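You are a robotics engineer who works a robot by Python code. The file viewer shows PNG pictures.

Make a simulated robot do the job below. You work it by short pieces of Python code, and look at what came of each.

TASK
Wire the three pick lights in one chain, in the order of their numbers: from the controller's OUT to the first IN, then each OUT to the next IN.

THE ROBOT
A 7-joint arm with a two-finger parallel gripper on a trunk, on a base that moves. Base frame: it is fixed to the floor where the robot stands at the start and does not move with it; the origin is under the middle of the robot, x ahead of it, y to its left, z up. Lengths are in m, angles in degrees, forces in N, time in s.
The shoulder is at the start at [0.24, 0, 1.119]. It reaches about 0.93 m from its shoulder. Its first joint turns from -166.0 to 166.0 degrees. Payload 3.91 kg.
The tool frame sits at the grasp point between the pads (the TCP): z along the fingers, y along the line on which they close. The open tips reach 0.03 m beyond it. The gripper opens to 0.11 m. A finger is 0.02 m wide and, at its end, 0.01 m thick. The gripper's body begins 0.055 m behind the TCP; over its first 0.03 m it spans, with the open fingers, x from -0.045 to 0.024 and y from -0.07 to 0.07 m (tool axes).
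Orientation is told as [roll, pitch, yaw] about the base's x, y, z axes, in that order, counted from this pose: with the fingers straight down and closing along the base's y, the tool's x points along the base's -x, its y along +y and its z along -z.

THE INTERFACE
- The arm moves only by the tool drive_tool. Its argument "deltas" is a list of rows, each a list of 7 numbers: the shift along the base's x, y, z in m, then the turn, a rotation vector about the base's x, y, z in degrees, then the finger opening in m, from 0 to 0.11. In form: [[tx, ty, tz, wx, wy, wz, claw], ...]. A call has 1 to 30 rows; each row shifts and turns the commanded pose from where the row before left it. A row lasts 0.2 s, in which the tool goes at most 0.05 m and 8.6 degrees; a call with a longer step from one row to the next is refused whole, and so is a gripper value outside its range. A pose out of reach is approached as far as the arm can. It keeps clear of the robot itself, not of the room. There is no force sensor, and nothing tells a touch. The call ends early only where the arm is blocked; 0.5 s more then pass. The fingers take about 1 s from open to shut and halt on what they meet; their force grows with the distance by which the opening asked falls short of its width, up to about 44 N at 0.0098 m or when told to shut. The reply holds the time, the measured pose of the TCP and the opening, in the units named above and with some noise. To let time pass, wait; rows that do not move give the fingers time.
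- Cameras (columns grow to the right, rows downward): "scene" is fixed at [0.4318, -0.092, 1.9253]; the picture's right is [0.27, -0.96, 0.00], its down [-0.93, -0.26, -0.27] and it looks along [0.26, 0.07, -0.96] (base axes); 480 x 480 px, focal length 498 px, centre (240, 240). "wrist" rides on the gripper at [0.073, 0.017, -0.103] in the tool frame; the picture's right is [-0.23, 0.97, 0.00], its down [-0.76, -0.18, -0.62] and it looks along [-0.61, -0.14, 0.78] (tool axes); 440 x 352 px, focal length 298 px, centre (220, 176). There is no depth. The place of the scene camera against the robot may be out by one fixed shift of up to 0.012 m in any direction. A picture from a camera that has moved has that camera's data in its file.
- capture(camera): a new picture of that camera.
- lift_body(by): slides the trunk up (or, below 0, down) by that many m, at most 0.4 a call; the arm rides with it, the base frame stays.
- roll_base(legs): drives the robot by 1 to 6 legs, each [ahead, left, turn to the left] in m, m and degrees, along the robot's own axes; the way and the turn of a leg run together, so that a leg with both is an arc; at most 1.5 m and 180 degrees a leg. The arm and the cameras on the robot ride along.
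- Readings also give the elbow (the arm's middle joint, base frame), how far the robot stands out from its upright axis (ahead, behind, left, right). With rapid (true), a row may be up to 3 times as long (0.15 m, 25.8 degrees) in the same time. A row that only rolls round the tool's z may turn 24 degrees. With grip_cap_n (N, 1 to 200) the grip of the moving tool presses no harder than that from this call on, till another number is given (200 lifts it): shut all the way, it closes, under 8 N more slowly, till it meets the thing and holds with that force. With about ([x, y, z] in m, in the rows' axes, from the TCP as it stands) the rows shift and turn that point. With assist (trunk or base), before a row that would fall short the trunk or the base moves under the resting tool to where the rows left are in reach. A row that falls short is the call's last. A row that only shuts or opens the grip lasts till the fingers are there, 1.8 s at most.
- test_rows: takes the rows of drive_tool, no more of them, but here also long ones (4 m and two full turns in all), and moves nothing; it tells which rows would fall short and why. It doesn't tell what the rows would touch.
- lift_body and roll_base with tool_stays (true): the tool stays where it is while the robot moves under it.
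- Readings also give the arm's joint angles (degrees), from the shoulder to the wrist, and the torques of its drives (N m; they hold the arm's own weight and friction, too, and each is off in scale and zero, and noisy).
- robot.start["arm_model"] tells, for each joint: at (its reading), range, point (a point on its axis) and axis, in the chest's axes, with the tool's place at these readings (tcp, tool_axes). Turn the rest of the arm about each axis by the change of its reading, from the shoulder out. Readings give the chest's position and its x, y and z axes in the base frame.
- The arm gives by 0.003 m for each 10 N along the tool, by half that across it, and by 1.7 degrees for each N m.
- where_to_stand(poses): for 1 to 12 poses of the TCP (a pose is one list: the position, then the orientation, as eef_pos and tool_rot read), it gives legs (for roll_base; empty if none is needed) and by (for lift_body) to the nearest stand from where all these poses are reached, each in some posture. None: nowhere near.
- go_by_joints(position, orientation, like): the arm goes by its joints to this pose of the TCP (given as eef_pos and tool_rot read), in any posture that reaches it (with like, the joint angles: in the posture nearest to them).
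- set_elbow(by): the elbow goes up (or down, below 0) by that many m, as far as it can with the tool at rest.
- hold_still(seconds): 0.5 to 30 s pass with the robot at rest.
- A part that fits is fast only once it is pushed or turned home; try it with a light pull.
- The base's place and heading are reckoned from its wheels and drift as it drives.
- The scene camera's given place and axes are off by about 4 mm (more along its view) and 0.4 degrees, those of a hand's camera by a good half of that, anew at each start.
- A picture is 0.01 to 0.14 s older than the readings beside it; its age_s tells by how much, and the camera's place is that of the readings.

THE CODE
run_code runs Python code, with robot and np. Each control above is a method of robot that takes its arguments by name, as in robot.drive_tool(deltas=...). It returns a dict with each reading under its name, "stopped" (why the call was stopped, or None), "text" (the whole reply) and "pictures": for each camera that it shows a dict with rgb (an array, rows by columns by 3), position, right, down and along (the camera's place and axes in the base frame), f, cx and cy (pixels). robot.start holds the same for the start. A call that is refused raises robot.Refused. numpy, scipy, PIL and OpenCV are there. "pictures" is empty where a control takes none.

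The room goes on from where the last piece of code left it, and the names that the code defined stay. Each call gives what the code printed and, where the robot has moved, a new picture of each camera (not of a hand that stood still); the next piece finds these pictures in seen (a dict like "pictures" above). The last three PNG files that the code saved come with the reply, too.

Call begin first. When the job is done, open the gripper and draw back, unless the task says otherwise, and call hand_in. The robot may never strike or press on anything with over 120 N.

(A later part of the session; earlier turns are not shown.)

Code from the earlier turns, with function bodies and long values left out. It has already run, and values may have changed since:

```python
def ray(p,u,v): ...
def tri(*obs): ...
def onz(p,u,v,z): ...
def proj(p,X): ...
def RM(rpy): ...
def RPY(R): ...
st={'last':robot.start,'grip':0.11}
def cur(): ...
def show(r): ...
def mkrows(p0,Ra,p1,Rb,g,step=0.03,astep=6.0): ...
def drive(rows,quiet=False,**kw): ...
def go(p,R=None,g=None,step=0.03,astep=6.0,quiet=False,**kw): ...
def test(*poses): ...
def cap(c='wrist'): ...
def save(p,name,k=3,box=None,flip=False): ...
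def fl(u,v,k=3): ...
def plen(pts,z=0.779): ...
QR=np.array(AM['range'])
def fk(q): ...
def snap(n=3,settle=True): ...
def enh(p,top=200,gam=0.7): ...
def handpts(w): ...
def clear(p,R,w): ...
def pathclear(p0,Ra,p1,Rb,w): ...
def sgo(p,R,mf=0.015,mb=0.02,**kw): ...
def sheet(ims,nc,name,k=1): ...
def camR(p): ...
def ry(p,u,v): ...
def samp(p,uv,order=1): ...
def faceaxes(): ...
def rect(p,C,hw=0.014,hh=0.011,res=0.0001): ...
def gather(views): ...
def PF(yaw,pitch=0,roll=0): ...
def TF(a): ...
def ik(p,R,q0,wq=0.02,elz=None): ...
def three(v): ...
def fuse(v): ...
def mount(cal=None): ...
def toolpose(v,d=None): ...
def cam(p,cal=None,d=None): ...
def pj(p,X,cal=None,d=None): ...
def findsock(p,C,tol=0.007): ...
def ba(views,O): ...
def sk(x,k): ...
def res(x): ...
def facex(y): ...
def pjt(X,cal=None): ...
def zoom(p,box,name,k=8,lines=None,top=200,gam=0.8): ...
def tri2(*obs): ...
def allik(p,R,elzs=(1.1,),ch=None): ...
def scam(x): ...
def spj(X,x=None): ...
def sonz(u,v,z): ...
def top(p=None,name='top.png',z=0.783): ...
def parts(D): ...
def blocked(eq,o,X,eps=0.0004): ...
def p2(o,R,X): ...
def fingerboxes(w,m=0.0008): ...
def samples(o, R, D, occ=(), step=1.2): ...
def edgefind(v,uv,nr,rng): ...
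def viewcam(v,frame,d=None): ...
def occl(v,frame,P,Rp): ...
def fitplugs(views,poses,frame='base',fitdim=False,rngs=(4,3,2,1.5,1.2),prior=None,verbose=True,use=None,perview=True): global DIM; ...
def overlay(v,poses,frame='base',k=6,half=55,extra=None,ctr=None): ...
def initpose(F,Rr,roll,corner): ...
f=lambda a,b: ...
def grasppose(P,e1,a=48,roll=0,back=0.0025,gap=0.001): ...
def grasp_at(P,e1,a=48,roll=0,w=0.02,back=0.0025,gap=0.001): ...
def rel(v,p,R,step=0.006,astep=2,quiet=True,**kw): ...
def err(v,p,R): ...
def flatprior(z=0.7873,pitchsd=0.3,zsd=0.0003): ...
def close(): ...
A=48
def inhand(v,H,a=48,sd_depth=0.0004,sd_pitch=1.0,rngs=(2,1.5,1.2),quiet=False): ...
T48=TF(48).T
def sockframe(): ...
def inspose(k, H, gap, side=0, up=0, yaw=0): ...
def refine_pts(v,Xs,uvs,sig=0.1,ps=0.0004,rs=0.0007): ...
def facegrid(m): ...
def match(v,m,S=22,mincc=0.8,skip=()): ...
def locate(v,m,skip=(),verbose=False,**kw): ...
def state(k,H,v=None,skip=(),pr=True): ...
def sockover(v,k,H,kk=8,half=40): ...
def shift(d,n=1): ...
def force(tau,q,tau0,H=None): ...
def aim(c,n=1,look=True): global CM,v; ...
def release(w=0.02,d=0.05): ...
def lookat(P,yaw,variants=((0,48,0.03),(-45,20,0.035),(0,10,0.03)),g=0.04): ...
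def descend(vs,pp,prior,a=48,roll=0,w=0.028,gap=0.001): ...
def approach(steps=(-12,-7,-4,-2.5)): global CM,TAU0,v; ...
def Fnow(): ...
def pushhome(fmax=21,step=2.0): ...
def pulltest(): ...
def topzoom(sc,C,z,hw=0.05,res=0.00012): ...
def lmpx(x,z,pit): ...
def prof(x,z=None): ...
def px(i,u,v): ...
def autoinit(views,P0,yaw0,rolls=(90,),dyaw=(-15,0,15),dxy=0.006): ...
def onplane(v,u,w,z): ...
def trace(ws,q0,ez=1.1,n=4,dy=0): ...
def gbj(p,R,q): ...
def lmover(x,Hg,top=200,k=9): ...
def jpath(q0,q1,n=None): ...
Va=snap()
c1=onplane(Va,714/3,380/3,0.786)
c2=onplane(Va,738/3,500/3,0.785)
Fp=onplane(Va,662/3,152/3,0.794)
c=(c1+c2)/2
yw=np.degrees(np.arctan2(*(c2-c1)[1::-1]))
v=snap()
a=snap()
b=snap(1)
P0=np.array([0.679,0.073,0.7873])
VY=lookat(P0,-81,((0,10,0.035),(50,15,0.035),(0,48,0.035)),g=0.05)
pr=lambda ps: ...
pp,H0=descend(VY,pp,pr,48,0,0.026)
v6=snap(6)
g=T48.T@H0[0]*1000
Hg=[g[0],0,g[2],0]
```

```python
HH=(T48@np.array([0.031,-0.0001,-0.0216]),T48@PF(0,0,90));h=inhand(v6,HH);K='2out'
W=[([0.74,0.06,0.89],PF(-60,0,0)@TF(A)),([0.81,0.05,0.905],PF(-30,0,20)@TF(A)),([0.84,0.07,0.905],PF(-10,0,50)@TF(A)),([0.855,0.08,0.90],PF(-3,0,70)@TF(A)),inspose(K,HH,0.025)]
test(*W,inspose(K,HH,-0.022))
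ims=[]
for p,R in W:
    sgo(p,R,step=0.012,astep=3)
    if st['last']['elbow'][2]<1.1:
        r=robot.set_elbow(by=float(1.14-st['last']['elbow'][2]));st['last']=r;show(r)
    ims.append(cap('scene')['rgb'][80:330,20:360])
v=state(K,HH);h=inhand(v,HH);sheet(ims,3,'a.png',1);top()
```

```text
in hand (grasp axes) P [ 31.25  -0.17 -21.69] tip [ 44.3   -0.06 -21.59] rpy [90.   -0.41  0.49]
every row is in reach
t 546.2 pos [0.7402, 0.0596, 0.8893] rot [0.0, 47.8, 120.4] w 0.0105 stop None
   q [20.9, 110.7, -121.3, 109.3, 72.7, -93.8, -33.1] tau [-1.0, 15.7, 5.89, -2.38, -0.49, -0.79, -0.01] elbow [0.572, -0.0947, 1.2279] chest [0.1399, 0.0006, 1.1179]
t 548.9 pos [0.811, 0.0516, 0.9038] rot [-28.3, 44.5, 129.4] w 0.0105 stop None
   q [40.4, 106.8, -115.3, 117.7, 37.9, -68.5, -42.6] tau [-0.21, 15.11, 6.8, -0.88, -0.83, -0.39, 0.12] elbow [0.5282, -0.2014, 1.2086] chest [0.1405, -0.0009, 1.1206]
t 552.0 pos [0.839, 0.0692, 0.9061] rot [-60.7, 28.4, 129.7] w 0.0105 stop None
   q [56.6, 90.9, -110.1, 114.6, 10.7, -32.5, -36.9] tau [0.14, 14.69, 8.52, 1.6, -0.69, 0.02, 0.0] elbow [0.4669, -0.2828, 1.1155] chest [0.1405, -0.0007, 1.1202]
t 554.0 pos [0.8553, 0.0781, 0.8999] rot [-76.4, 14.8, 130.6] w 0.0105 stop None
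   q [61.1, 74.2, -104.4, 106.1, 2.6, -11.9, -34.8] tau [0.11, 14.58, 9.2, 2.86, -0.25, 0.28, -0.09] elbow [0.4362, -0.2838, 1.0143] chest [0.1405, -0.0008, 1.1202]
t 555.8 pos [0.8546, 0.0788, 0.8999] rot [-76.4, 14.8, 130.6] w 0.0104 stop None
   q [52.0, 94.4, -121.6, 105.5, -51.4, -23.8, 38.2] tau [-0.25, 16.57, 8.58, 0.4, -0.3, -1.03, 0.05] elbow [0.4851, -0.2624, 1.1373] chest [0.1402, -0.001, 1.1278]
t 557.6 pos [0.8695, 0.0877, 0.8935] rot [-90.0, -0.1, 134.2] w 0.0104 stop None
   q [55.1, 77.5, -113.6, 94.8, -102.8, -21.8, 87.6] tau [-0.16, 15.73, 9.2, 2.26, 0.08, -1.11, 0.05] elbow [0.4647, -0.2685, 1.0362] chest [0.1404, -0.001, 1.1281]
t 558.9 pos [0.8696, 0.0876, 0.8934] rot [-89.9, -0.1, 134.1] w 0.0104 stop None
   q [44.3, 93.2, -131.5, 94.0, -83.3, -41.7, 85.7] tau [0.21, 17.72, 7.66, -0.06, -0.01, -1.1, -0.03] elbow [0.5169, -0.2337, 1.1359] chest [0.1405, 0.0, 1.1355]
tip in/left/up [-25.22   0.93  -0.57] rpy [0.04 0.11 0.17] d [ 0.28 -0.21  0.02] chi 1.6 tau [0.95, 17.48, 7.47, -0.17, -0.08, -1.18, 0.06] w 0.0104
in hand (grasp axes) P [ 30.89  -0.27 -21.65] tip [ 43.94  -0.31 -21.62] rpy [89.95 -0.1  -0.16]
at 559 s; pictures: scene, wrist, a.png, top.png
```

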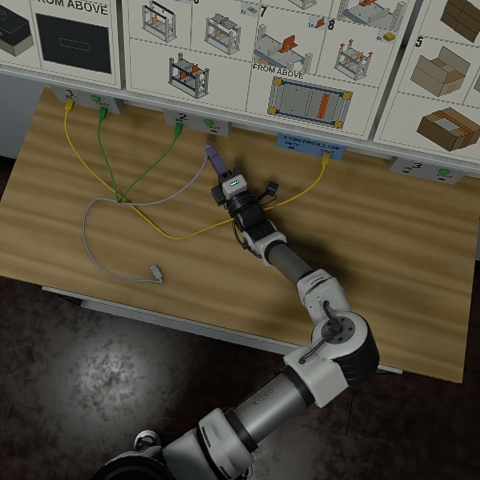

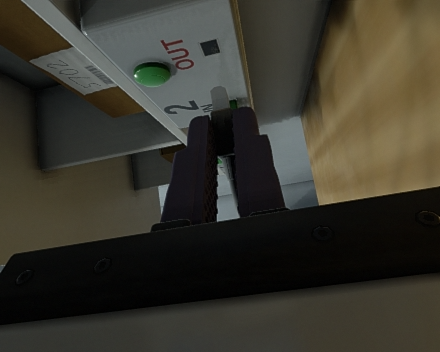

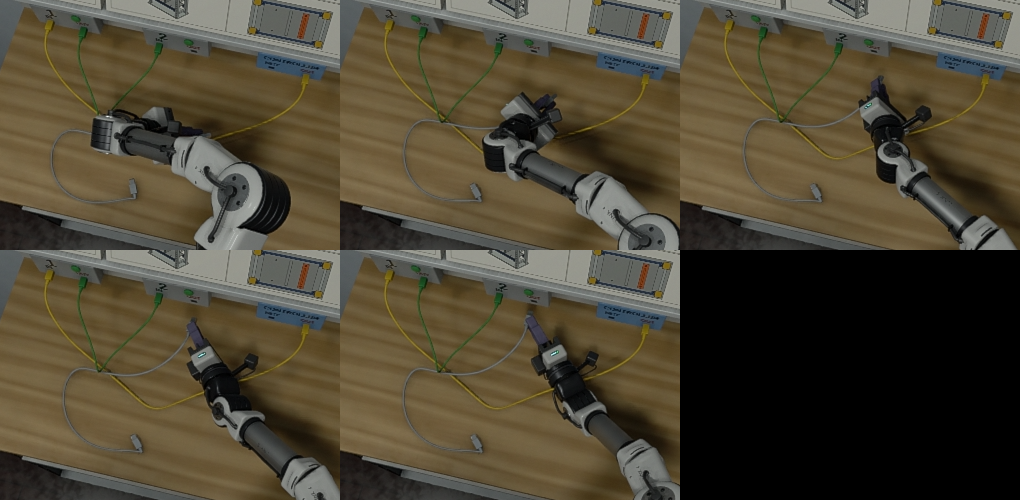

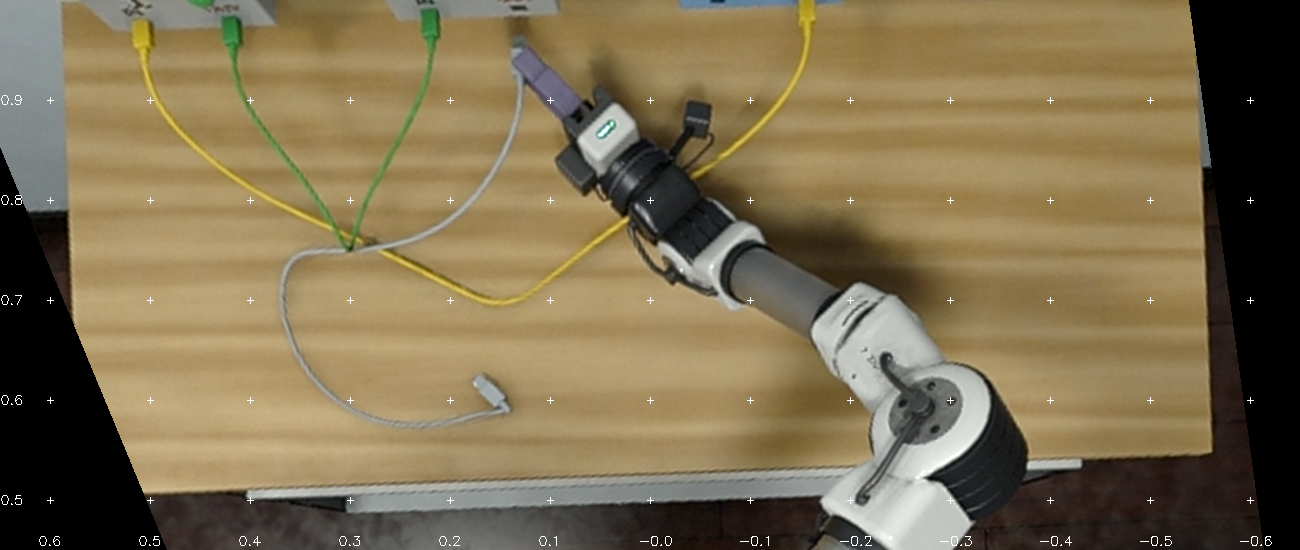

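```python
HH=(T48@np.array([0.0309,-0.00025,-0.0216]),T48@PF(0,0,90));v=state(K,HH,v)
approach()
ims=[]
for d in(-0.5,1.5,3.5):
    aim([d,0,0],2);ims.append(zoom(v,(200,70,245,115),None,12,top=160))
    if Fnow()[0]<-7: break
sheet(ims,3,'a.png');print(v['q'])
```

```text
tip in/left/up [-25.32   0.92  -0.72] rpy [0.04 0.11 0.17] d [ 0.28 -0.21  0.02] chi 1.6 tau [0.95, 17.48, 7.47, -0.17, -0.08, -1.18, 0.06] w 0.0104
aim [-12.   0.   0.] tip in/left/up [-11.6    0.11  -0.47] rpy [0.04 0.13 0.17] d [ 0.28 -0.05 -0.77] chi 4.8 tau [0.4, 18.23, 7.66, -0.04, 0.04, -1.1, 0.05] w 0.0104
aim [-7.  0.  0.] tip in/left/up [-7.52 -0.91  0.24] rpy [0.06 0.13 0.13] d [-0.18  0.09  0.17] chi 0.6 tau [-0.24, 18.14, 7.77, -0.3, -0.05, -1.14, 0.02] w 0.0104
aim [-4.  0.  0.] tip in/left/up [-4.29  0.69  0.22] rpy [0.05 0.13 0.14] d [-0.02  0.    0.04] chi 0.0 tau [-0.11, 18.04, 7.13, 0.17, -0.07, -1.09, 0.02] w 0.0104
aim [-2.5  0.   0. ] tip in/left/up [-2.94  0.08  0.23] rpy [0.03 0.11 0.13] d [ 0.02  0.08 -0.43] chi 1.2 tau [0.02, 18.04, 7.64, -0.28, 0.04, -1.2, 0.03] w 0.0104
CM [-2.765  -0.0477  0.1423] TAU0 [-0.2117 18.1383  7.4633 -0.2083 -0.015  -1.1583  0.0183]
aim [-0.5  0.   0. ] tip in/left/up [-1.57  0.3  -0.8 ] rpy [0.07 0.1  0.16] d [ 0.08 -0.02 -0.07] chi 0.1 tau [0.37, 18.43, 7.49, -0.38, 0.0, -1.17, 0.04] w 0.0104
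      F on plug [ 0.4  0.6 -0.1]
aim [1.5 0.  0. ] tip in/left/up [ 0.72  0.67 -0.83] rpy [0.07 0.12 0.1 ] d [-0.28  0.16 -0.18] chi 0.9 tau [0.79, 18.39, 7.81, -0.46, -0.03, -1.17, 0.03] w 0.0104
      F on plug [ 0.4  0.6 -0.2]
aim [3.5 0.  0. ] tip in/left/up [2.43 0.55 0.01] rpy [ 0.1  -0.02  0.07] d [-0.22  0.13 -0.18] chi 0.6 tau [-0.65, 17.54, 7.51, -0.77, 0.02, -0.81, 0.01] w 0.0104
      F on plug [-2.2 -1.3  1.4]
[43.0, 89.7, -128.4, 87.3, -89.0, -38.4, 90.6]
at 570 s; pictures: scene, wrist, a.png
```

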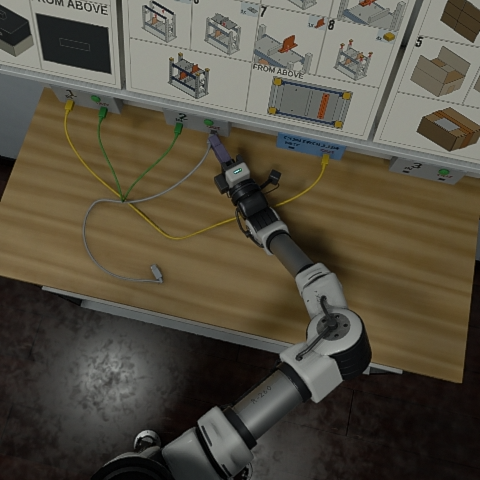

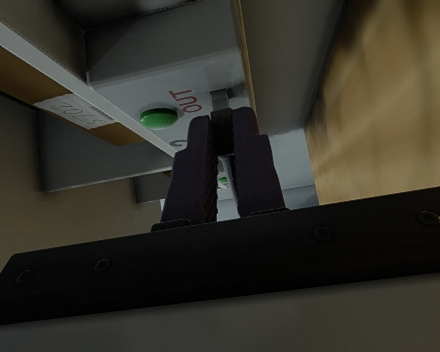

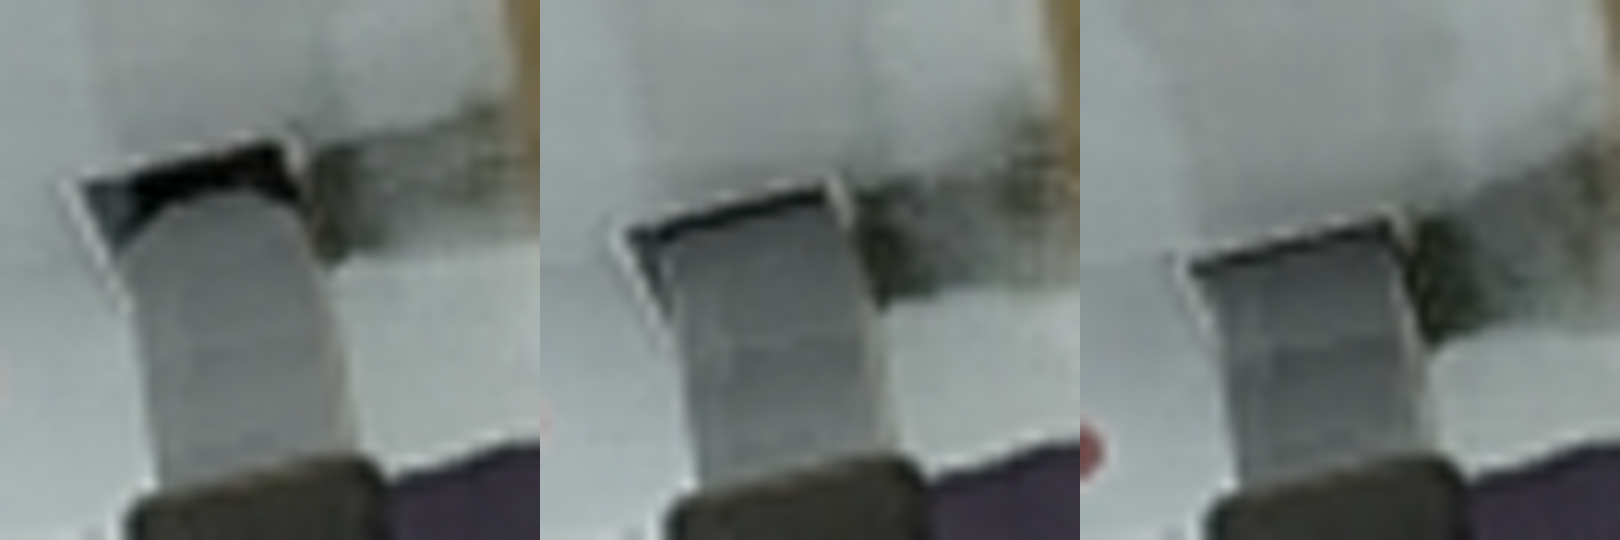

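```python
if pushhome(fmax=19) and v['tip'][0]>0.0118: pulltest()
```

```text
aim [ 5.5    -0.1878  0.2032] tip in/left/up [3.87 0.31 0.02] rpy [0.11 0.04 0.23] d [-0.12  0.02  0.14] chi 0.2 tau [-0.79, 18.28, 7.64, -1.15, 0.28, -1.06, -0.03] w 0.0104
      F on plug [-3.5 -0.6  0.5]
aim [ 7.5    -0.2836  0.2716] no match
tip in/left/up [ 6.52  0.07 -0.03] rpy [0.02 0.12 0.31] d [0. 0. 0.] chi None tau [-0.03, 18.97, 7.81, -1.55, 0.22, -0.99, 0.0] w 0.0104
      F on plug [-3.2 -0.2  0.5]
aim [ 9.5    -0.3192  0.3518] no match
tip in/left/up [ 7.51  0.18 -0.  ] rpy [0.04 0.16 0.26] d [0. 0. 0.] chi None tau [-0.04, 18.46, 8.28, -1.63, 0.24, -0.99, 0.05] w 0.0104
      F on plug [-4.  -0.8  0.5]
aim [11.5    -0.4347  0.433 ] no match
tip in/left/up [ 8.29  1.02 -0.65] rpy [0.13 0.03 0.54] d [0. 0. 0.] chi None tau [-0.03, 18.5, 7.49, -2.8, 0.56, -0.43, 0.03] w 0.0104
      F on plug [-7.3 -0.8  2.7]
aim [13.5    -0.5544  0.833 ] no match
tip in/left/up [ 9.11  0.29 -0.03] rpy [0.07 0.07 0.59] d [0. 0. 0.] chi None tau [-0.12, 19.87, 9.17, -3.94, 0.86, -0.77, 0.07] w 0.0104
      F on plug [-11.3  -1.5   1.2]
aim [15.5    -0.779   1.0075] no match
tip in/left/up [12.24  0.62 -0.17] rpy [0.1  0.08 0.64] d [0. 0. 0.] chi None tau [1.02, 20.26, 8.68, -3.81, 0.9, -0.87, 0.0] w 0.0104
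      F on plug [-9.2  0.4  0.6]
aim [17.5    -0.779   1.0075] no match
tip in/left/up [12.96  0.9  -0.32] rpy [-0.1   0.24  0.67] d [0. 0. 0.] chi None tau [1.04, 21.09, 9.66, -4.73, 0.94, -1.06, 0.06] w 0.0104
      F on plug [-10.7   0.   -0.2]
aim [19.5    -0.779   1.0075] no match
tip in/left/up [13.16  0.75 -0.68] rpy [0.06 0.1  0.78] d [0. 0. 0.] chi None tau [0.31, 20.45, 9.28, -5.37, 1.29, -0.56, 0.03] w 0.0104
      F on plug [-14.9  -1.    1.7]
aim [21.5    -0.779   1.0075] no match
tip in/left/up [13.68  0.55 -0.18] rpy [-0.04  0.02  0.9 ] d [0. 0. 0.] chi None tau [0.27, 21.22, 10.13, -6.4, 1.52, -0.41, 0.08] w 0.0104
      F on plug [-18.7  -2.    2. ]
aim [23.5    -0.779   1.0075] no match
tip in/left/up [13.54  0.74 -0.79] rpy [0.1  0.08 1.21] d [0. 0. 0.] chi None tau [0.14, 22.17, 11.58, -8.16, 2.2, -0.23, 0.01] w 0.0104
      F on plug [-26.3  -3.2   2.2]
aim [14.5379 -0.779   1.0075] no match
tip in/left/up [13.04  0.49 -0.27] rpy [-0.01  0.28  0.39] d [0. 0. 0.] chi None tau [0.45, 19.51, 9.22, -1.38, 0.38, -1.39, 0.01] w 0.0104
      F on plug [-4.4 -0.2 -1.2]
aim [13.3379 -0.779   1.0075] no match
tip in/left/up [13.15  0.28 -0.22] rpy [0.01 0.11 0.35] d [0. 0. 0.] chi None tau [1.64, 19.19, 7.41, -1.39, 0.31, -1.24, 0.07] w 0.0104
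      F on plug [-0.4  2.6 -0.5]
aim [12.1379 -0.779   1.0075] no match
tip in/left/up [13.14  0.15 -0.04] rpy [-0.04  0.26  0.28] d [0. 0. 0.] chi None tau [1.86, 19.28, 8.18, -1.3, 0.17, -1.49, 0.04] w 0.0104
      F on plug [ 0.5  2.5 -1.5]
aim [10.9379 -0.779   1.0075] no match
tip in/left/up [12.99  0.13 -0.16] rpy [-0.08  0.05  0.13] d [0. 0. 0.] chi None tau [1.7, 17.97, 6.85, -0.25, 0.0, -1.3, 0.03] w 0.0104
      F on plug [ 3.5  2.9 -0.6]
aim [ 9.7379 -0.779   1.0075] no match
tip in/left/up [12.92 -0.06 -0.26] rpy [-0.09  0.08  0.02] d [0. 0. 0.] chi None tau [1.86, 17.24, 6.51, 0.71, -0.1, -1.32, 0.05] w 0.0104
      F on plug [ 5.5  3.2 -0.6]
depth before/after pull 13.54 12.92
aim [17.5379 -0.779   1.0075] no match
tip in/left/up [13.46 -0.05  0.13] rpy [0.01 0.16 0.65] d [0. 0. 0.] chi None tau [0.29, 20.42, 10.28, -3.87, 1.06, -0.88, 0.04] w 0.0104
      F on plug [-13.6  -1.6   0.5]
aim [14.3379 -0.779   1.0075] no match
tip in/left/up [13.08  0.35  0.23] rpy [0.02 0.14 0.37] d [0. 0. 0.] chi None tau [1.05, 18.99, 7.98, -1.54, 0.41, -1.19, -0.02] w 0.0104
      F on plug [-2.7  1.3 -0.3]
at 589 s; pictures: scene, wrist, a.png
```

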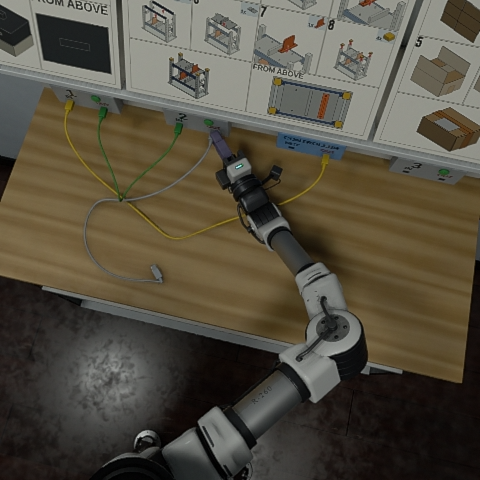

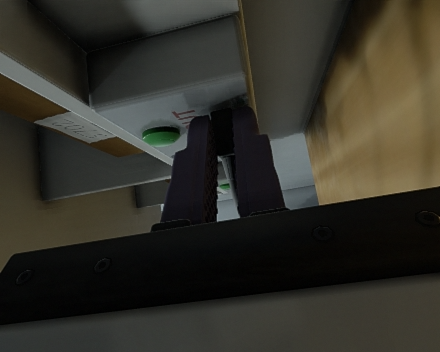

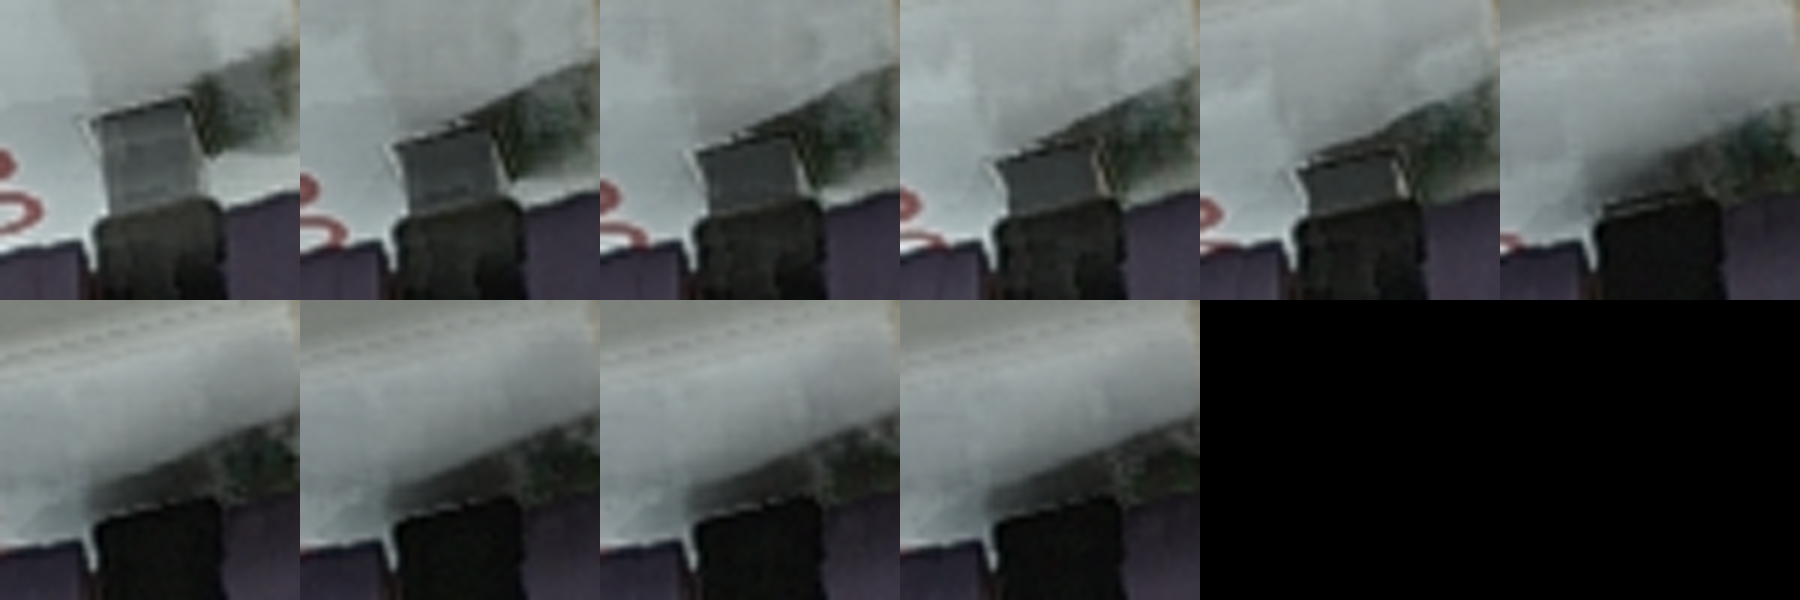

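```python
aim([13.3,-0.3,0.7],2)
a,b=release(0.019)
sheet([zoom(x,(140,20,300,180),None,5,top=140) for x in(a,b)],2,'a.png')
p0,Ra=cur();sgo([0.81,0.02,0.97],Ra);top()
HF=(T48@np.array([0.0314,-0.0001,-0.0228]),T48@PF(0,0,0))
gq,gRq,_=grasp_at(np.array([0.615,0.163,0.7858]),PF(38)[:,0])
ws=[(gq,gRq),(np.array([0.68,0.05,0.90]),PF(10,0,0)@TF(48)),(np.array([0.80,-0.22,0.92]),PF(0,0,0)@TF(48)),inspose('3in',HF,0.025),inspose('3in',HF,-0.013)]
print(RPY(ws[-1][1]),clear(*ws[-1],0.014))
for q0 in allik(*ws[0]):
    Q,E=trace(ws,q0)
    print('err',round(E,1),Q[0].round(0),'->',Q[-1].round(0),'margin',np.minimum(Q-QR[:,0],QR[:,1]-Q).min(0).round(0),'minj6',np.abs(Q[:,5]).min().round(0))
```

```text
aim [13.3 -0.3  0.7] no match
tip in/left/up [12.96  0.29  0.16] rpy [0.   0.13 0.27] d [0. 0. 0.] chi None tau [0.54, 18.05, 7.77, -0.32, 0.16, -1.12, 0.06] w 0.0104
      F on plug [-1.   0.4  0.1]
t 593.1 pos [0.8749, 0.0535, 0.8932] rot [-89.9, -0.1, 134.5] w 0.0194 stop None
   q [49.6, 88.4, -127.6, 90.8, -95.5, -37.5, 92.4] tau [0.0, 17.85, 8.09, -0.47, -0.06, -1.1, 0.08] elbow [0.4915, -0.253, 1.1142] chest [0.1393, 0.0012, 1.1456]
t 595.0 pos [0.8093, 0.0212, 0.97] rot [-89.8, -0.1, 134.3] w 0.0194 stop None
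   q [62.7, 98.5, -124.2, 109.5, -91.7, -34.9, 88.9] tau [-0.36, 15.58, 7.33, -0.12, -0.05, -1.21, 0.03] elbow [0.4292, -0.3055, 1.1773] chest [0.1395, 0.0012, 1.1455]
[   0.       48.     -177.8655] (np.float64(0.0024660601739612265), np.float64(0.03292911018328648))
err 0.0 [-79.  90. 129. 144. -13. -88.  61.] -> [ -2.  88.  97.  70. -42. -70.  98.] margin [ 85.  34.  18.   3. 122.  27.  74.] minj6 70.0
err 6.7 [  55.   90. -129.  144.    4.  -51.  -94.] -> [  67.   92. -104.   72.   89.  -30. -172.] margin [80. 32. 18.  3. 75. 48.  0.] minj6 30.0
at 595 s; pictures: scene, wrist, a.png, top.png
```

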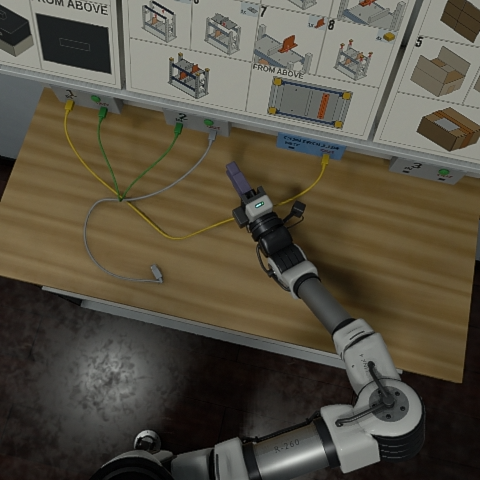

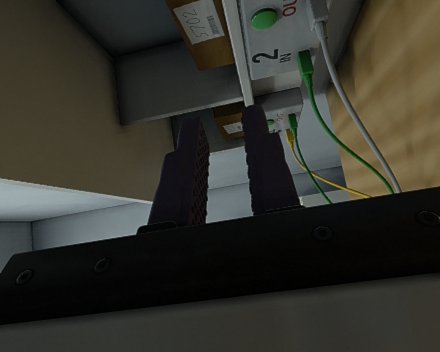

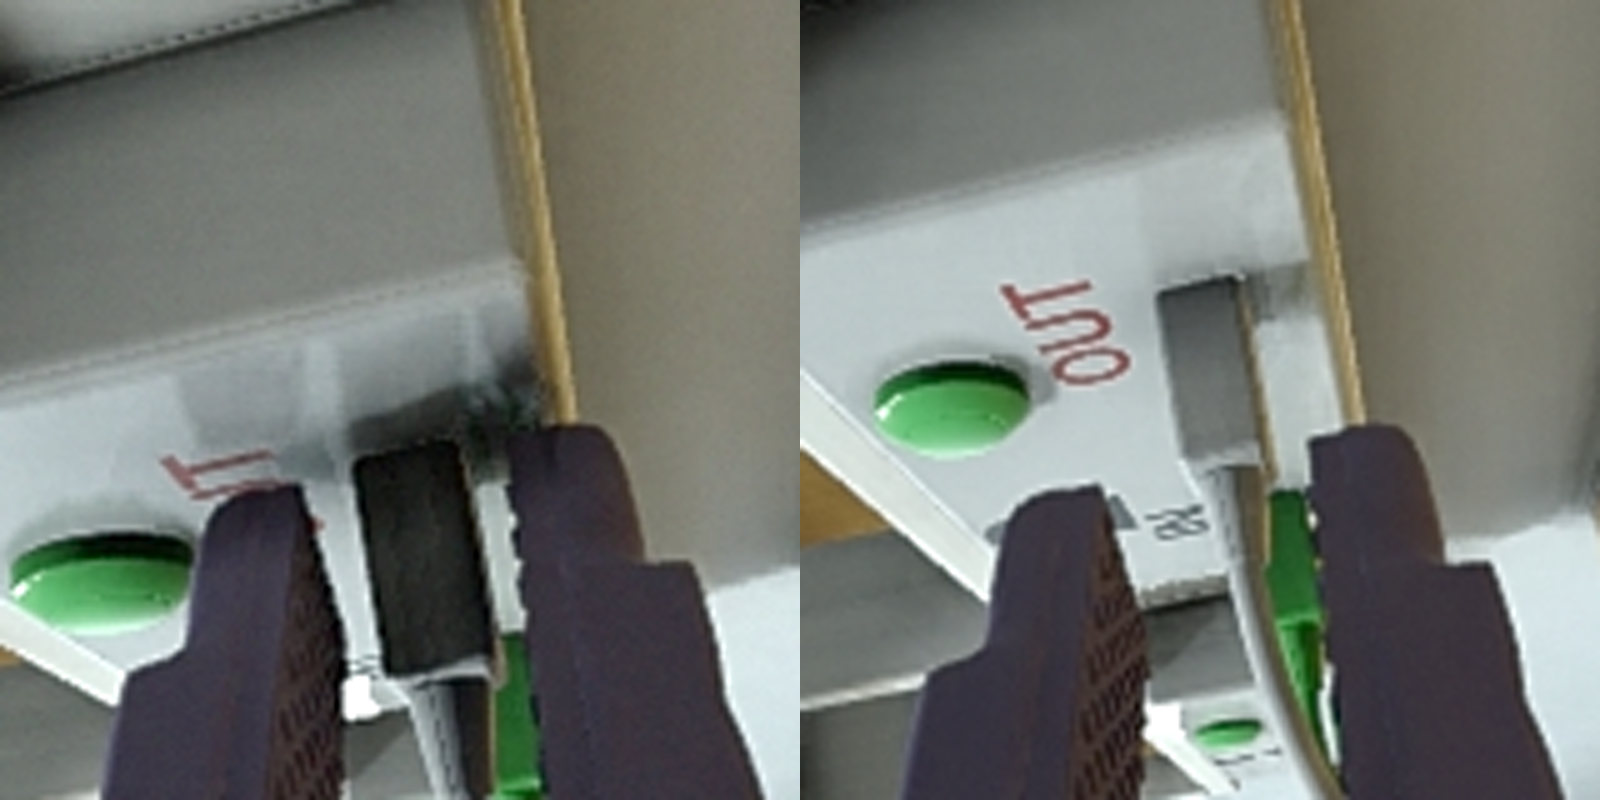

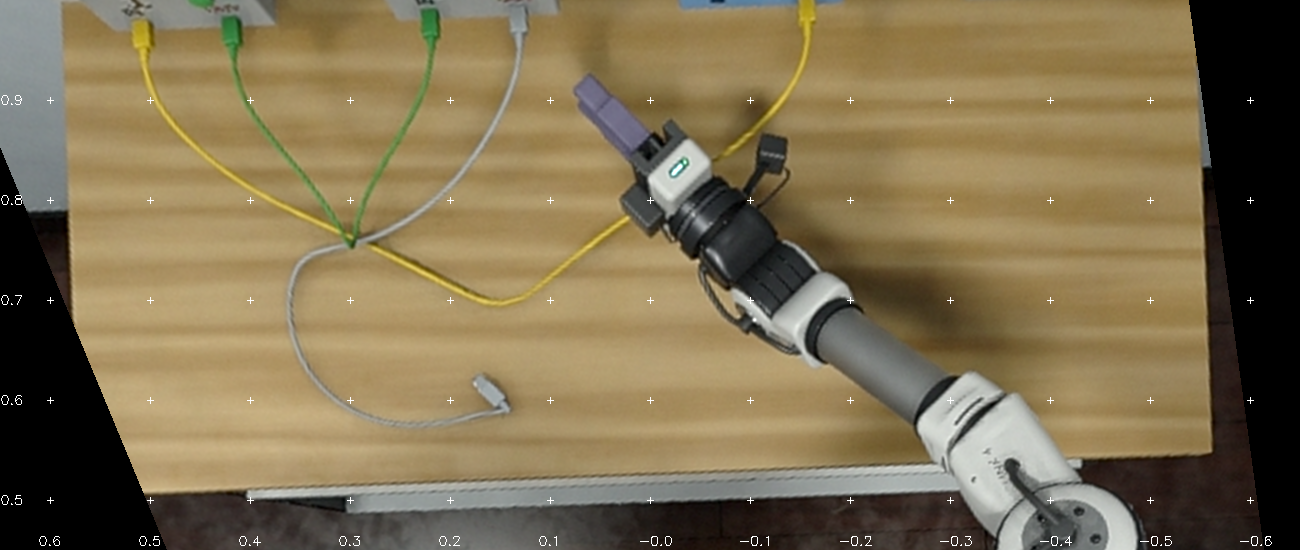

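```python
st['grip']=0.05
sgo([0.74,0.03,1.06],PF(10,0,80)@TF(55),quiet=True)
q0=np.array(st['last']['joint angles']);print(q0)
pt=np.array([0.70,0.10,1.31]);
q1,e,el=ik(pt,RM([0,-88,0]),np.array([35,90,-55,133,20,-100,60.]),wq=0.002,elz=1.15);print(q1,e)
rows=jpath(q0,q1);print(len(rows),robot.test_rows(deltas=rows[:30])['text'])
```

```text
[  77.1  108.4 -109.8  128.8  -78.5  -21.2   74.2]
[  41.8681   91.433   -51.4655  135.465    27.7506 -100.7824   65.1521] 2.19741341418382e-05
[0.737 0.029 1.061] [0.08  0.107]
[0.75  0.08  1.163] [0.062 0.09 ]
[0.751 0.102 1.25 ] [0.058 0.089]
[0.748 0.105 1.313] [0.061 0.099]
[0.743 0.1   1.347] [0.065 0.121]
[0.735 0.096 1.356] [0.073 0.142]
[0.719 0.097 1.345] [0.091 0.17 ]
27 every row is in reach
at 596 s; pictures: scene, wrist
```

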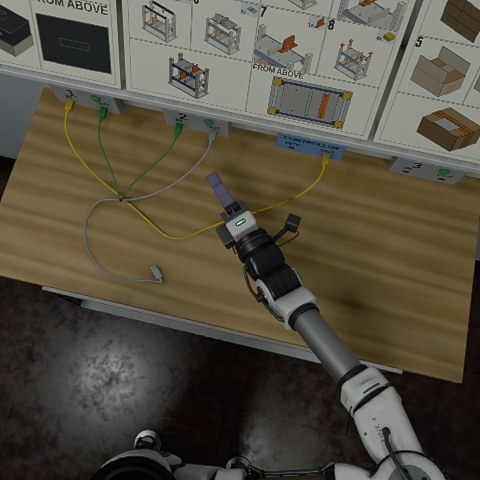

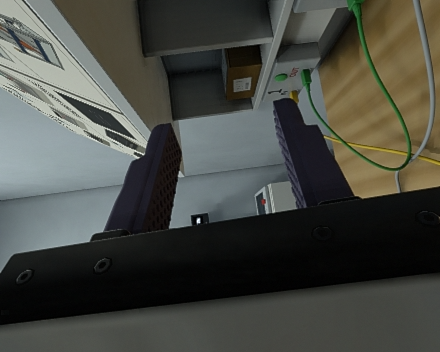

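```python
r=drive(rows)
sgo([0.71,0.04,1.33],[0,-88,0])
r=robot.set_elbow(by=float(0.96-st['last']['elbow'][2]));st['last']=r;show(r)
```

```text
t 602.2 pos [0.702, 0.1, 1.3298] rot [1.3, -88.1, -1.2] w 0.0501 stop None
   q [48.2, 100.5, -54.7, 134.5, 34.1, -94.8, 74.0] tau [0.26, 12.06, 5.91, -3.28, -1.02, 0.38, 0.09] elbow [0.4959, -0.2408, 1.2175] chest [0.14, 0.0002, 1.1326]
t 603.4 pos [0.7085, 0.0408, 1.3291] rot [0.2, -88.0, 0.1] w 0.0501 stop None
   q [56.6, 94.0, -51.1, 135.7, 35.6, -88.2, 67.1] tau [-0.41, 13.15, 5.77, -2.51, -1.01, 0.36, 0.03] elbow [0.4602, -0.2835, 1.1776] chest [0.1401, 0.0005, 1.1326]
t 605.5 pos [0.7093, 0.0383, 1.329] rot [-0.8, -87.7, 0.6] w 0.0501 stop None
   q [5.4, 61.0, -11.9, 135.6, -0.1, -108.3, 10.3] tau [0.63, 15.89, 0.25, 0.53, -0.35, 1.26, 0.08] elbow [0.5695, -0.0248, 0.9904] chest [0.1401, 0.0001, 1.1321]
at 606 s; pictures: scene, wrist
```

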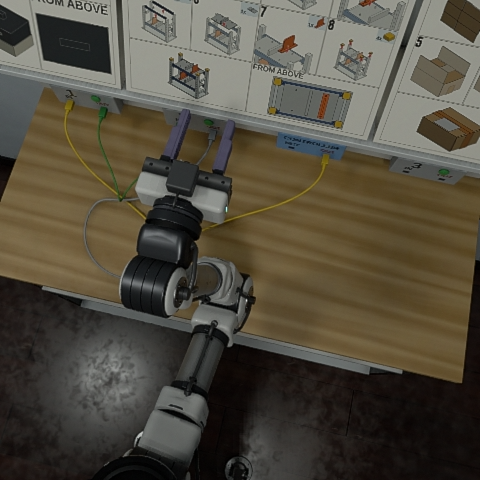

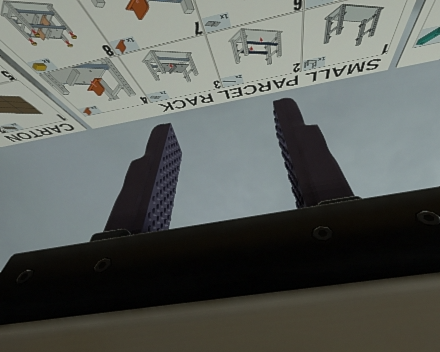

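```python
sgo([0.70,-0.15,1.32],[0,-88,0])
assert st['last']['joint angles'][2]>3
r=robot.set_elbow(by=0.18);st['last']=r;show(r)
for p,R in [([0.71,0.0,1.12],[0,-50,0]),([0.68,0.10,0.98],[0,-20,0]),([0.63,0.16,0.90],[0,0,0]),([0.615,0.16,0.84],[0,0,0])]: sgo(p,R)
Va=snap()
sgo([0.61,0.16,0.84],[0,0,-70]);Vb=snap()
sheet([enh(x)[0:240,80:360] for x in(Va,Vb)],2,'a.png',3)
```

```text
t 607.5 pos [0.7004, -0.1474, 1.3206] rot [-0.3, -87.8, 0.3] w 0.0501 stop None
   q [19.6, 59.6, 9.6, 131.7, 24.8, -105.5, -3.0] tau [0.12, 15.1, -1.74, 1.11, -0.03, 1.25, 0.03] elbow [0.5475, -0.1151, 0.9721] chest [0.1405, 0.0008, 1.1245]
t 609.6 pos [0.6999, -0.1488, 1.3196] rot [-2.0, -88.0, 2.1] w 0.0501 stop None
   q [-26.8, 83.3, 50.9, 133.5, -14.1, -109.1, -56.4] tau [0.23, 14.03, -7.62, -1.38, 0.67, 0.55, 0.1] elbow [0.576, 0.1369, 1.1208] chest [0.14, -0.0012, 1.1414]
t 611.9 pos [0.7096, -0.0002, 1.1193] rot [-0.5, -50.2, 0.5] w 0.0501 stop None
   q [-60.0, 76.1, 61.2, 136.2, -52.6, -98.7, -58.6] tau [0.42, 13.55, -7.98, 0.07, 0.79, 0.43, 0.0] elbow [0.4445, 0.2908, 1.0659] chest [0.1398, -0.0006, 1.1351]
t 613.7 pos [0.6804, 0.1014, 0.9795] rot [0.4, -19.9, -0.3] w 0.0501 stop None
   q [-75.2, 75.1, 74.3, 126.5, -71.7, -97.7, -44.5] tau [0.45, 13.43, -9.27, 1.51, 0.32, 0.19, 0.03] elbow [0.3629, 0.3306, 1.0434] chest [0.1409, -0.0006, 1.1266]
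t 614.9 pos [0.6309, 0.1595, 0.904] rot [-0.2, 0.2, 0.0] w 0.0501 stop None
   q [-82.0, 79.7, 86.1, 119.6, -83.3, -98.4, -36.8] tau [-0.33, 13.9, -8.92, 1.37, 0.16, -0.15, -0.09] elbow [0.3246, 0.3439, 1.059] chest [0.1401, 0.0002, 1.1206]
t 616.0 pos [0.6146, 0.1597, 0.8386] rot [0.0, -0.4, 0.0] w 0.0501 stop None
   q [-85.4, 75.5, 94.2, 121.4, -75.3, -93.7, -36.0] tau [0.72, 13.47, -9.27, 1.69, 0.1, 0.11, 0.05] elbow [0.3032, 0.3442, 1.0252] chest [0.1402, 0.0005, 1.1191]
t 619.3 pos [0.6098, 0.1595, 0.8394] rot [0.2, 0.1, -69.9] w 0.0501 stop None
   q [-85.2, 81.7, 97.4, 122.2, -78.8, -88.1, 32.2] tau [-0.5, 13.99, -9.07, 1.56, -0.11, -0.03, 0.06] elbow [0.3029, 0.3533, 1.0608] chest [0.1398, 0.0002, 1.1188]
at 620 s; pictures: scene, wrist, a.png
```

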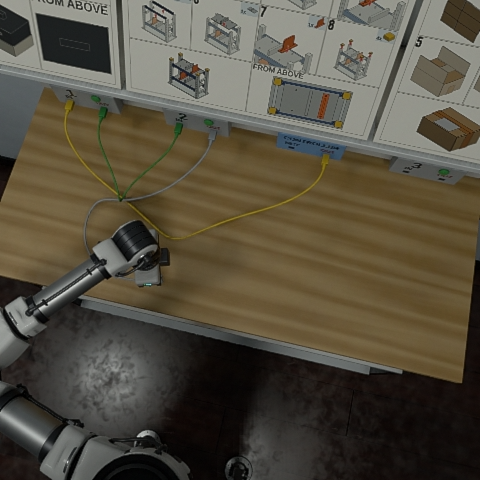

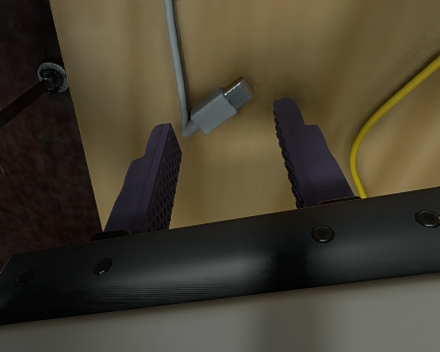

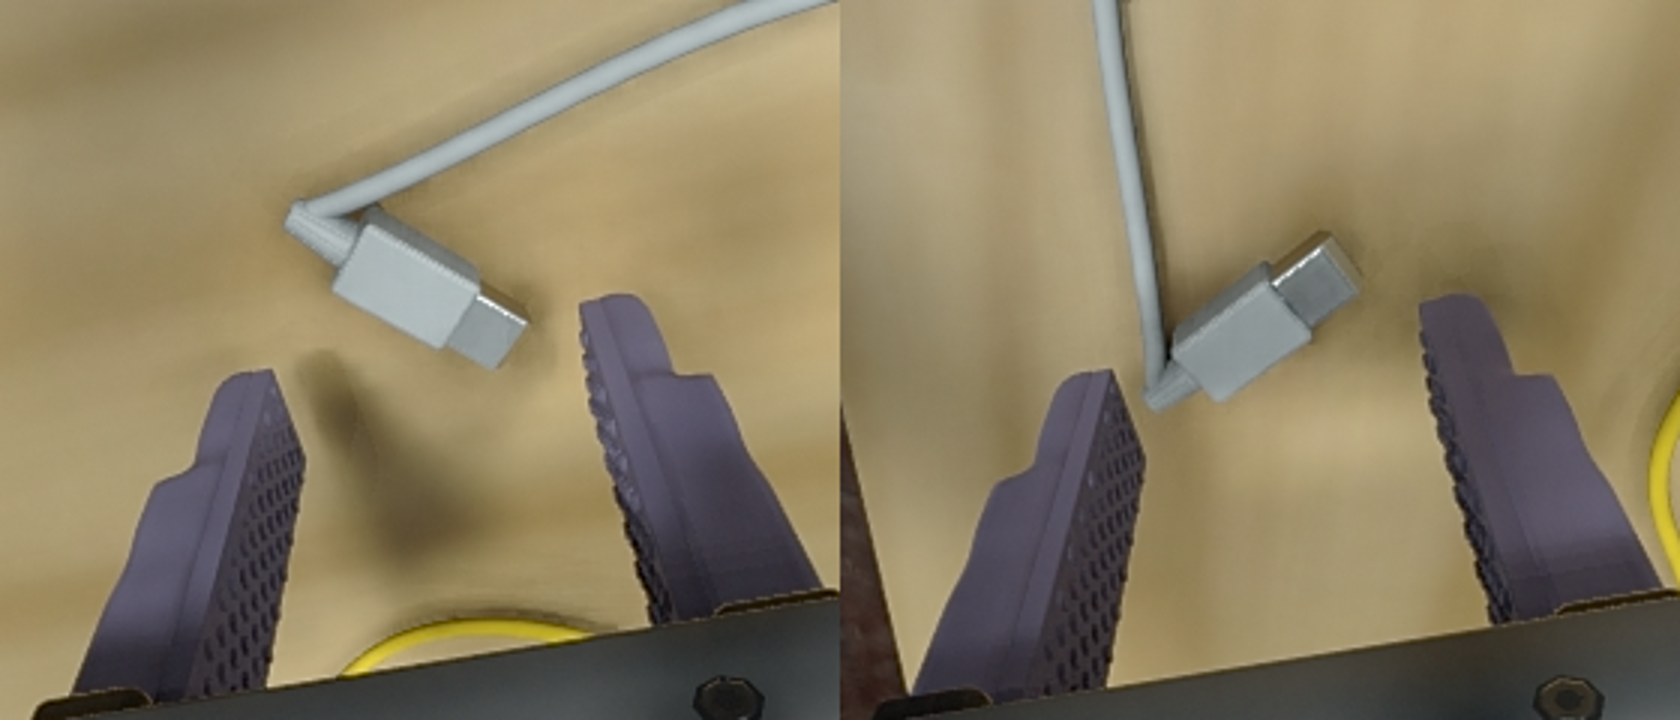

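```python
import inspect
print(cur())
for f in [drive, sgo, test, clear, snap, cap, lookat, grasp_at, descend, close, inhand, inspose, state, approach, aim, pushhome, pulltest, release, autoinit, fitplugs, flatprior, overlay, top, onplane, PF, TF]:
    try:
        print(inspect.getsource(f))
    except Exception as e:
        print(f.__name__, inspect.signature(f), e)
top()
```

```text
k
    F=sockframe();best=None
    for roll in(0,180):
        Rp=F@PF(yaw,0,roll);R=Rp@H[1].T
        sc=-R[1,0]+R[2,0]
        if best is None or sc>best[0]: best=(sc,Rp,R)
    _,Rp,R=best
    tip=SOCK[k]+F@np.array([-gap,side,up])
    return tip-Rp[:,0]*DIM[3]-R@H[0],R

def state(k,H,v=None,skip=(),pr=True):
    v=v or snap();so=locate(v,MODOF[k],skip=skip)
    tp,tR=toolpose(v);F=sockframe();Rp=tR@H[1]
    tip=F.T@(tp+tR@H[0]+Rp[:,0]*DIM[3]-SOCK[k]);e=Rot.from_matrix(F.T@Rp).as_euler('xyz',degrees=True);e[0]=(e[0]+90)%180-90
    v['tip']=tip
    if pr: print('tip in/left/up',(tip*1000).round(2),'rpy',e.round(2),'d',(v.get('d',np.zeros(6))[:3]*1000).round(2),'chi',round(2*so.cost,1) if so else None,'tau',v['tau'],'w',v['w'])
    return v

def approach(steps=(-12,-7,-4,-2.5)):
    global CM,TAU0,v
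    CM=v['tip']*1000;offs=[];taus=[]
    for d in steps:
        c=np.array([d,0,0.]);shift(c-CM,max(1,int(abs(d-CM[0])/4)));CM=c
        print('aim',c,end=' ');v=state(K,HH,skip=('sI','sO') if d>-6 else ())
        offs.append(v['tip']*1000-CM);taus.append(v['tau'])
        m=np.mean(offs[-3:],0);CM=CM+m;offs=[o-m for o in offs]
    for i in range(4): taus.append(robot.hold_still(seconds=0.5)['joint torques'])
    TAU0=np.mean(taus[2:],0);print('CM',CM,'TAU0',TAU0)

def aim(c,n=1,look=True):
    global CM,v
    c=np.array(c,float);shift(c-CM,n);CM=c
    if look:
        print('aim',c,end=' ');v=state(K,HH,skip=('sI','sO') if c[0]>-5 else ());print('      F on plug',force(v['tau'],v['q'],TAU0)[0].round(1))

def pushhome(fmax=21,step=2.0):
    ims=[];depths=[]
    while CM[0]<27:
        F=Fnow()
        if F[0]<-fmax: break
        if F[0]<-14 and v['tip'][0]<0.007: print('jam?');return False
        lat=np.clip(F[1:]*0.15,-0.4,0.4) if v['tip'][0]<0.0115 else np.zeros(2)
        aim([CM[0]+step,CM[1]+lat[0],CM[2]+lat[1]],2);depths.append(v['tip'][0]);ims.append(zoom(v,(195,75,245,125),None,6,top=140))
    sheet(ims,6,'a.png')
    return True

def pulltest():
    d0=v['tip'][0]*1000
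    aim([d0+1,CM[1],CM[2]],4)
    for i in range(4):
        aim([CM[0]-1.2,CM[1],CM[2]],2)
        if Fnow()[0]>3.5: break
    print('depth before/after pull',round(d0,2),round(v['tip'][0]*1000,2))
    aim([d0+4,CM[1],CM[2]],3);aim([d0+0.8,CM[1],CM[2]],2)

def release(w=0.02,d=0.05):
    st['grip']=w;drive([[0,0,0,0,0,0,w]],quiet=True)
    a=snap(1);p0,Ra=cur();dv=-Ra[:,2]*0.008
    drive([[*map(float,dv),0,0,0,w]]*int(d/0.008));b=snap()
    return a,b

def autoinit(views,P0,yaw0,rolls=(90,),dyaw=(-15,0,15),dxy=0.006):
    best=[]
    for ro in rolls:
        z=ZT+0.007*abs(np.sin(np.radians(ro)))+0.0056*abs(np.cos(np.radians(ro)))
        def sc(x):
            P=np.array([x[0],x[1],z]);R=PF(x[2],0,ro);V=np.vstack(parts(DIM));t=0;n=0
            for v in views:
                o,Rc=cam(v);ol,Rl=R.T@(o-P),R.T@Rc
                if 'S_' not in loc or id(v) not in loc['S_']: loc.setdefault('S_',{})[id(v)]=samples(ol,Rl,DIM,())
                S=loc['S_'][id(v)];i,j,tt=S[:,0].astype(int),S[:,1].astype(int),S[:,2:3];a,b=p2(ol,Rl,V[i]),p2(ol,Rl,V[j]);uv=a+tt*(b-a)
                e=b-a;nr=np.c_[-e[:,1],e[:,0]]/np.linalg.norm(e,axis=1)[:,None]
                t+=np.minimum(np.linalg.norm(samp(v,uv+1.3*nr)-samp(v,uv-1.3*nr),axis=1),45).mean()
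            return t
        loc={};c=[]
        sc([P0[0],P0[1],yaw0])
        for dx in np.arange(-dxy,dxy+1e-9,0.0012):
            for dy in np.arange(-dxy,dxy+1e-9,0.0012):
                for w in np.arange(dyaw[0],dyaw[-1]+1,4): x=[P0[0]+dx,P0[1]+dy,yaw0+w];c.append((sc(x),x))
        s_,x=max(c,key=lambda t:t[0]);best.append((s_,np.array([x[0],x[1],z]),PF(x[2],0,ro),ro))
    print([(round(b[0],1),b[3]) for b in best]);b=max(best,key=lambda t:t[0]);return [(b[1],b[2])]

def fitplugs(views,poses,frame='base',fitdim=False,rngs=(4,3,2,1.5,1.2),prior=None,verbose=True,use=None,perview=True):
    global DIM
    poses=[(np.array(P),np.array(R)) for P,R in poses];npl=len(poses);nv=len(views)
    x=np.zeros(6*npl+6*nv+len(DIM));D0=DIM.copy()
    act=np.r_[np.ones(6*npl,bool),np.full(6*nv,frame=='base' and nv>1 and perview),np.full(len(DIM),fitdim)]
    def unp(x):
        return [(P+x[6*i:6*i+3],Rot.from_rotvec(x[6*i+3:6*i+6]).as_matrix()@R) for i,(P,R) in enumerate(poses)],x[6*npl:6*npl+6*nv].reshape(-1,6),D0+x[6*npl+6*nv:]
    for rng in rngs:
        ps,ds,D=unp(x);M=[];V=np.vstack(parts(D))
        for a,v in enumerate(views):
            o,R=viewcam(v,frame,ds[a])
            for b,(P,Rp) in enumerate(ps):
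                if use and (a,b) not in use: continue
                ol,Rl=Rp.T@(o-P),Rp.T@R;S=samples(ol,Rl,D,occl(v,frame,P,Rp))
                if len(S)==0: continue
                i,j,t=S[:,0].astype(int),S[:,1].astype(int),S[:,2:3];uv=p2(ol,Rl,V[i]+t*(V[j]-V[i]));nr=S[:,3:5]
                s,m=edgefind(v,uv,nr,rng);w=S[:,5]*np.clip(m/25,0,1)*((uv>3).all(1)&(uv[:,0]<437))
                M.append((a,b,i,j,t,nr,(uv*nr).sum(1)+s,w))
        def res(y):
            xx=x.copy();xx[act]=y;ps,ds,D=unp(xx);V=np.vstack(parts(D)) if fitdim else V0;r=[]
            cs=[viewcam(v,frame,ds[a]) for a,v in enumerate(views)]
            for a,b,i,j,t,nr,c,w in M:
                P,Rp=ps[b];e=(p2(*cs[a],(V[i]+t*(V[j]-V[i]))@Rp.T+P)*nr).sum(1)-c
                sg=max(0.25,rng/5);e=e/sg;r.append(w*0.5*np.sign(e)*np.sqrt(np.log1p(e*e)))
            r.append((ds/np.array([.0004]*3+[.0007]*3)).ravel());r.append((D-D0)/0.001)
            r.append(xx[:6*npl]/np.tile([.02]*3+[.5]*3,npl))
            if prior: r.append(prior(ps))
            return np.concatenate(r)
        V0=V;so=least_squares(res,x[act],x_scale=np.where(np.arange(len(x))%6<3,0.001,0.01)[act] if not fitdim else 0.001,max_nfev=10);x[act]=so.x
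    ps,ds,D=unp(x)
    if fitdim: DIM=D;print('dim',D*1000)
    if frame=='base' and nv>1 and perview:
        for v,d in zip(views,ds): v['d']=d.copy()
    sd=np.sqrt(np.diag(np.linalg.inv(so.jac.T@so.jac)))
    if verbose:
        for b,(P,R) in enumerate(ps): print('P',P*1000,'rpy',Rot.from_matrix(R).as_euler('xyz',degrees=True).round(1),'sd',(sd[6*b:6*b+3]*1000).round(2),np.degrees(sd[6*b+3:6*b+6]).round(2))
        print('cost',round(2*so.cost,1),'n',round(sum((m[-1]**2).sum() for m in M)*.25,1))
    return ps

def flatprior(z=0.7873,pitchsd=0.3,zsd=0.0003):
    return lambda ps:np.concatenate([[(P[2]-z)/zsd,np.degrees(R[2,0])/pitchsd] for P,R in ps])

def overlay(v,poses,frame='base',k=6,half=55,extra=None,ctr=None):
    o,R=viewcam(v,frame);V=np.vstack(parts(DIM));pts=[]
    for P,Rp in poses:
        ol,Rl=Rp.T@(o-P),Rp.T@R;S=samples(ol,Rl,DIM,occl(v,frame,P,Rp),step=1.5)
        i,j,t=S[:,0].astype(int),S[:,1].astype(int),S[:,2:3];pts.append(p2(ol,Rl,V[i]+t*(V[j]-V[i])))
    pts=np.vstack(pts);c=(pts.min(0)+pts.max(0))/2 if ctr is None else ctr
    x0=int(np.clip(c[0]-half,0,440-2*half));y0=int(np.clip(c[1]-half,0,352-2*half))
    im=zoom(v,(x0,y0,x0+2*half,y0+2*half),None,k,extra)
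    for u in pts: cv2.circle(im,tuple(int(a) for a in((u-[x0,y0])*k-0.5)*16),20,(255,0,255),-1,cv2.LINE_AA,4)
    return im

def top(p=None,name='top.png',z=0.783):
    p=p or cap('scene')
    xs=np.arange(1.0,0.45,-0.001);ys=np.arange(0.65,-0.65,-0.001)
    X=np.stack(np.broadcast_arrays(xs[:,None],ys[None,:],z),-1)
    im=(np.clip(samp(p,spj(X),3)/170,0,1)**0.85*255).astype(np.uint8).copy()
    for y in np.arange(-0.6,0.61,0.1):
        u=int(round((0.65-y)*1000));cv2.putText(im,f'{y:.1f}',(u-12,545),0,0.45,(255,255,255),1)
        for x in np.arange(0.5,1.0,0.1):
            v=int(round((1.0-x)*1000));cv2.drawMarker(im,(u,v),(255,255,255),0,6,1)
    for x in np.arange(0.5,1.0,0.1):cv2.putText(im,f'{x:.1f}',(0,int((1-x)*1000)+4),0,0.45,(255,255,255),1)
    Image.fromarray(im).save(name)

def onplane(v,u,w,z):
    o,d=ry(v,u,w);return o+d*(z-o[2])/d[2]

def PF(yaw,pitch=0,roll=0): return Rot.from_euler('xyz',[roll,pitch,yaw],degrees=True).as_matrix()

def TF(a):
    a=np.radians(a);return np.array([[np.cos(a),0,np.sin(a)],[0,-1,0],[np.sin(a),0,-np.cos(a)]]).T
at 620 s; pictures: top.png
```

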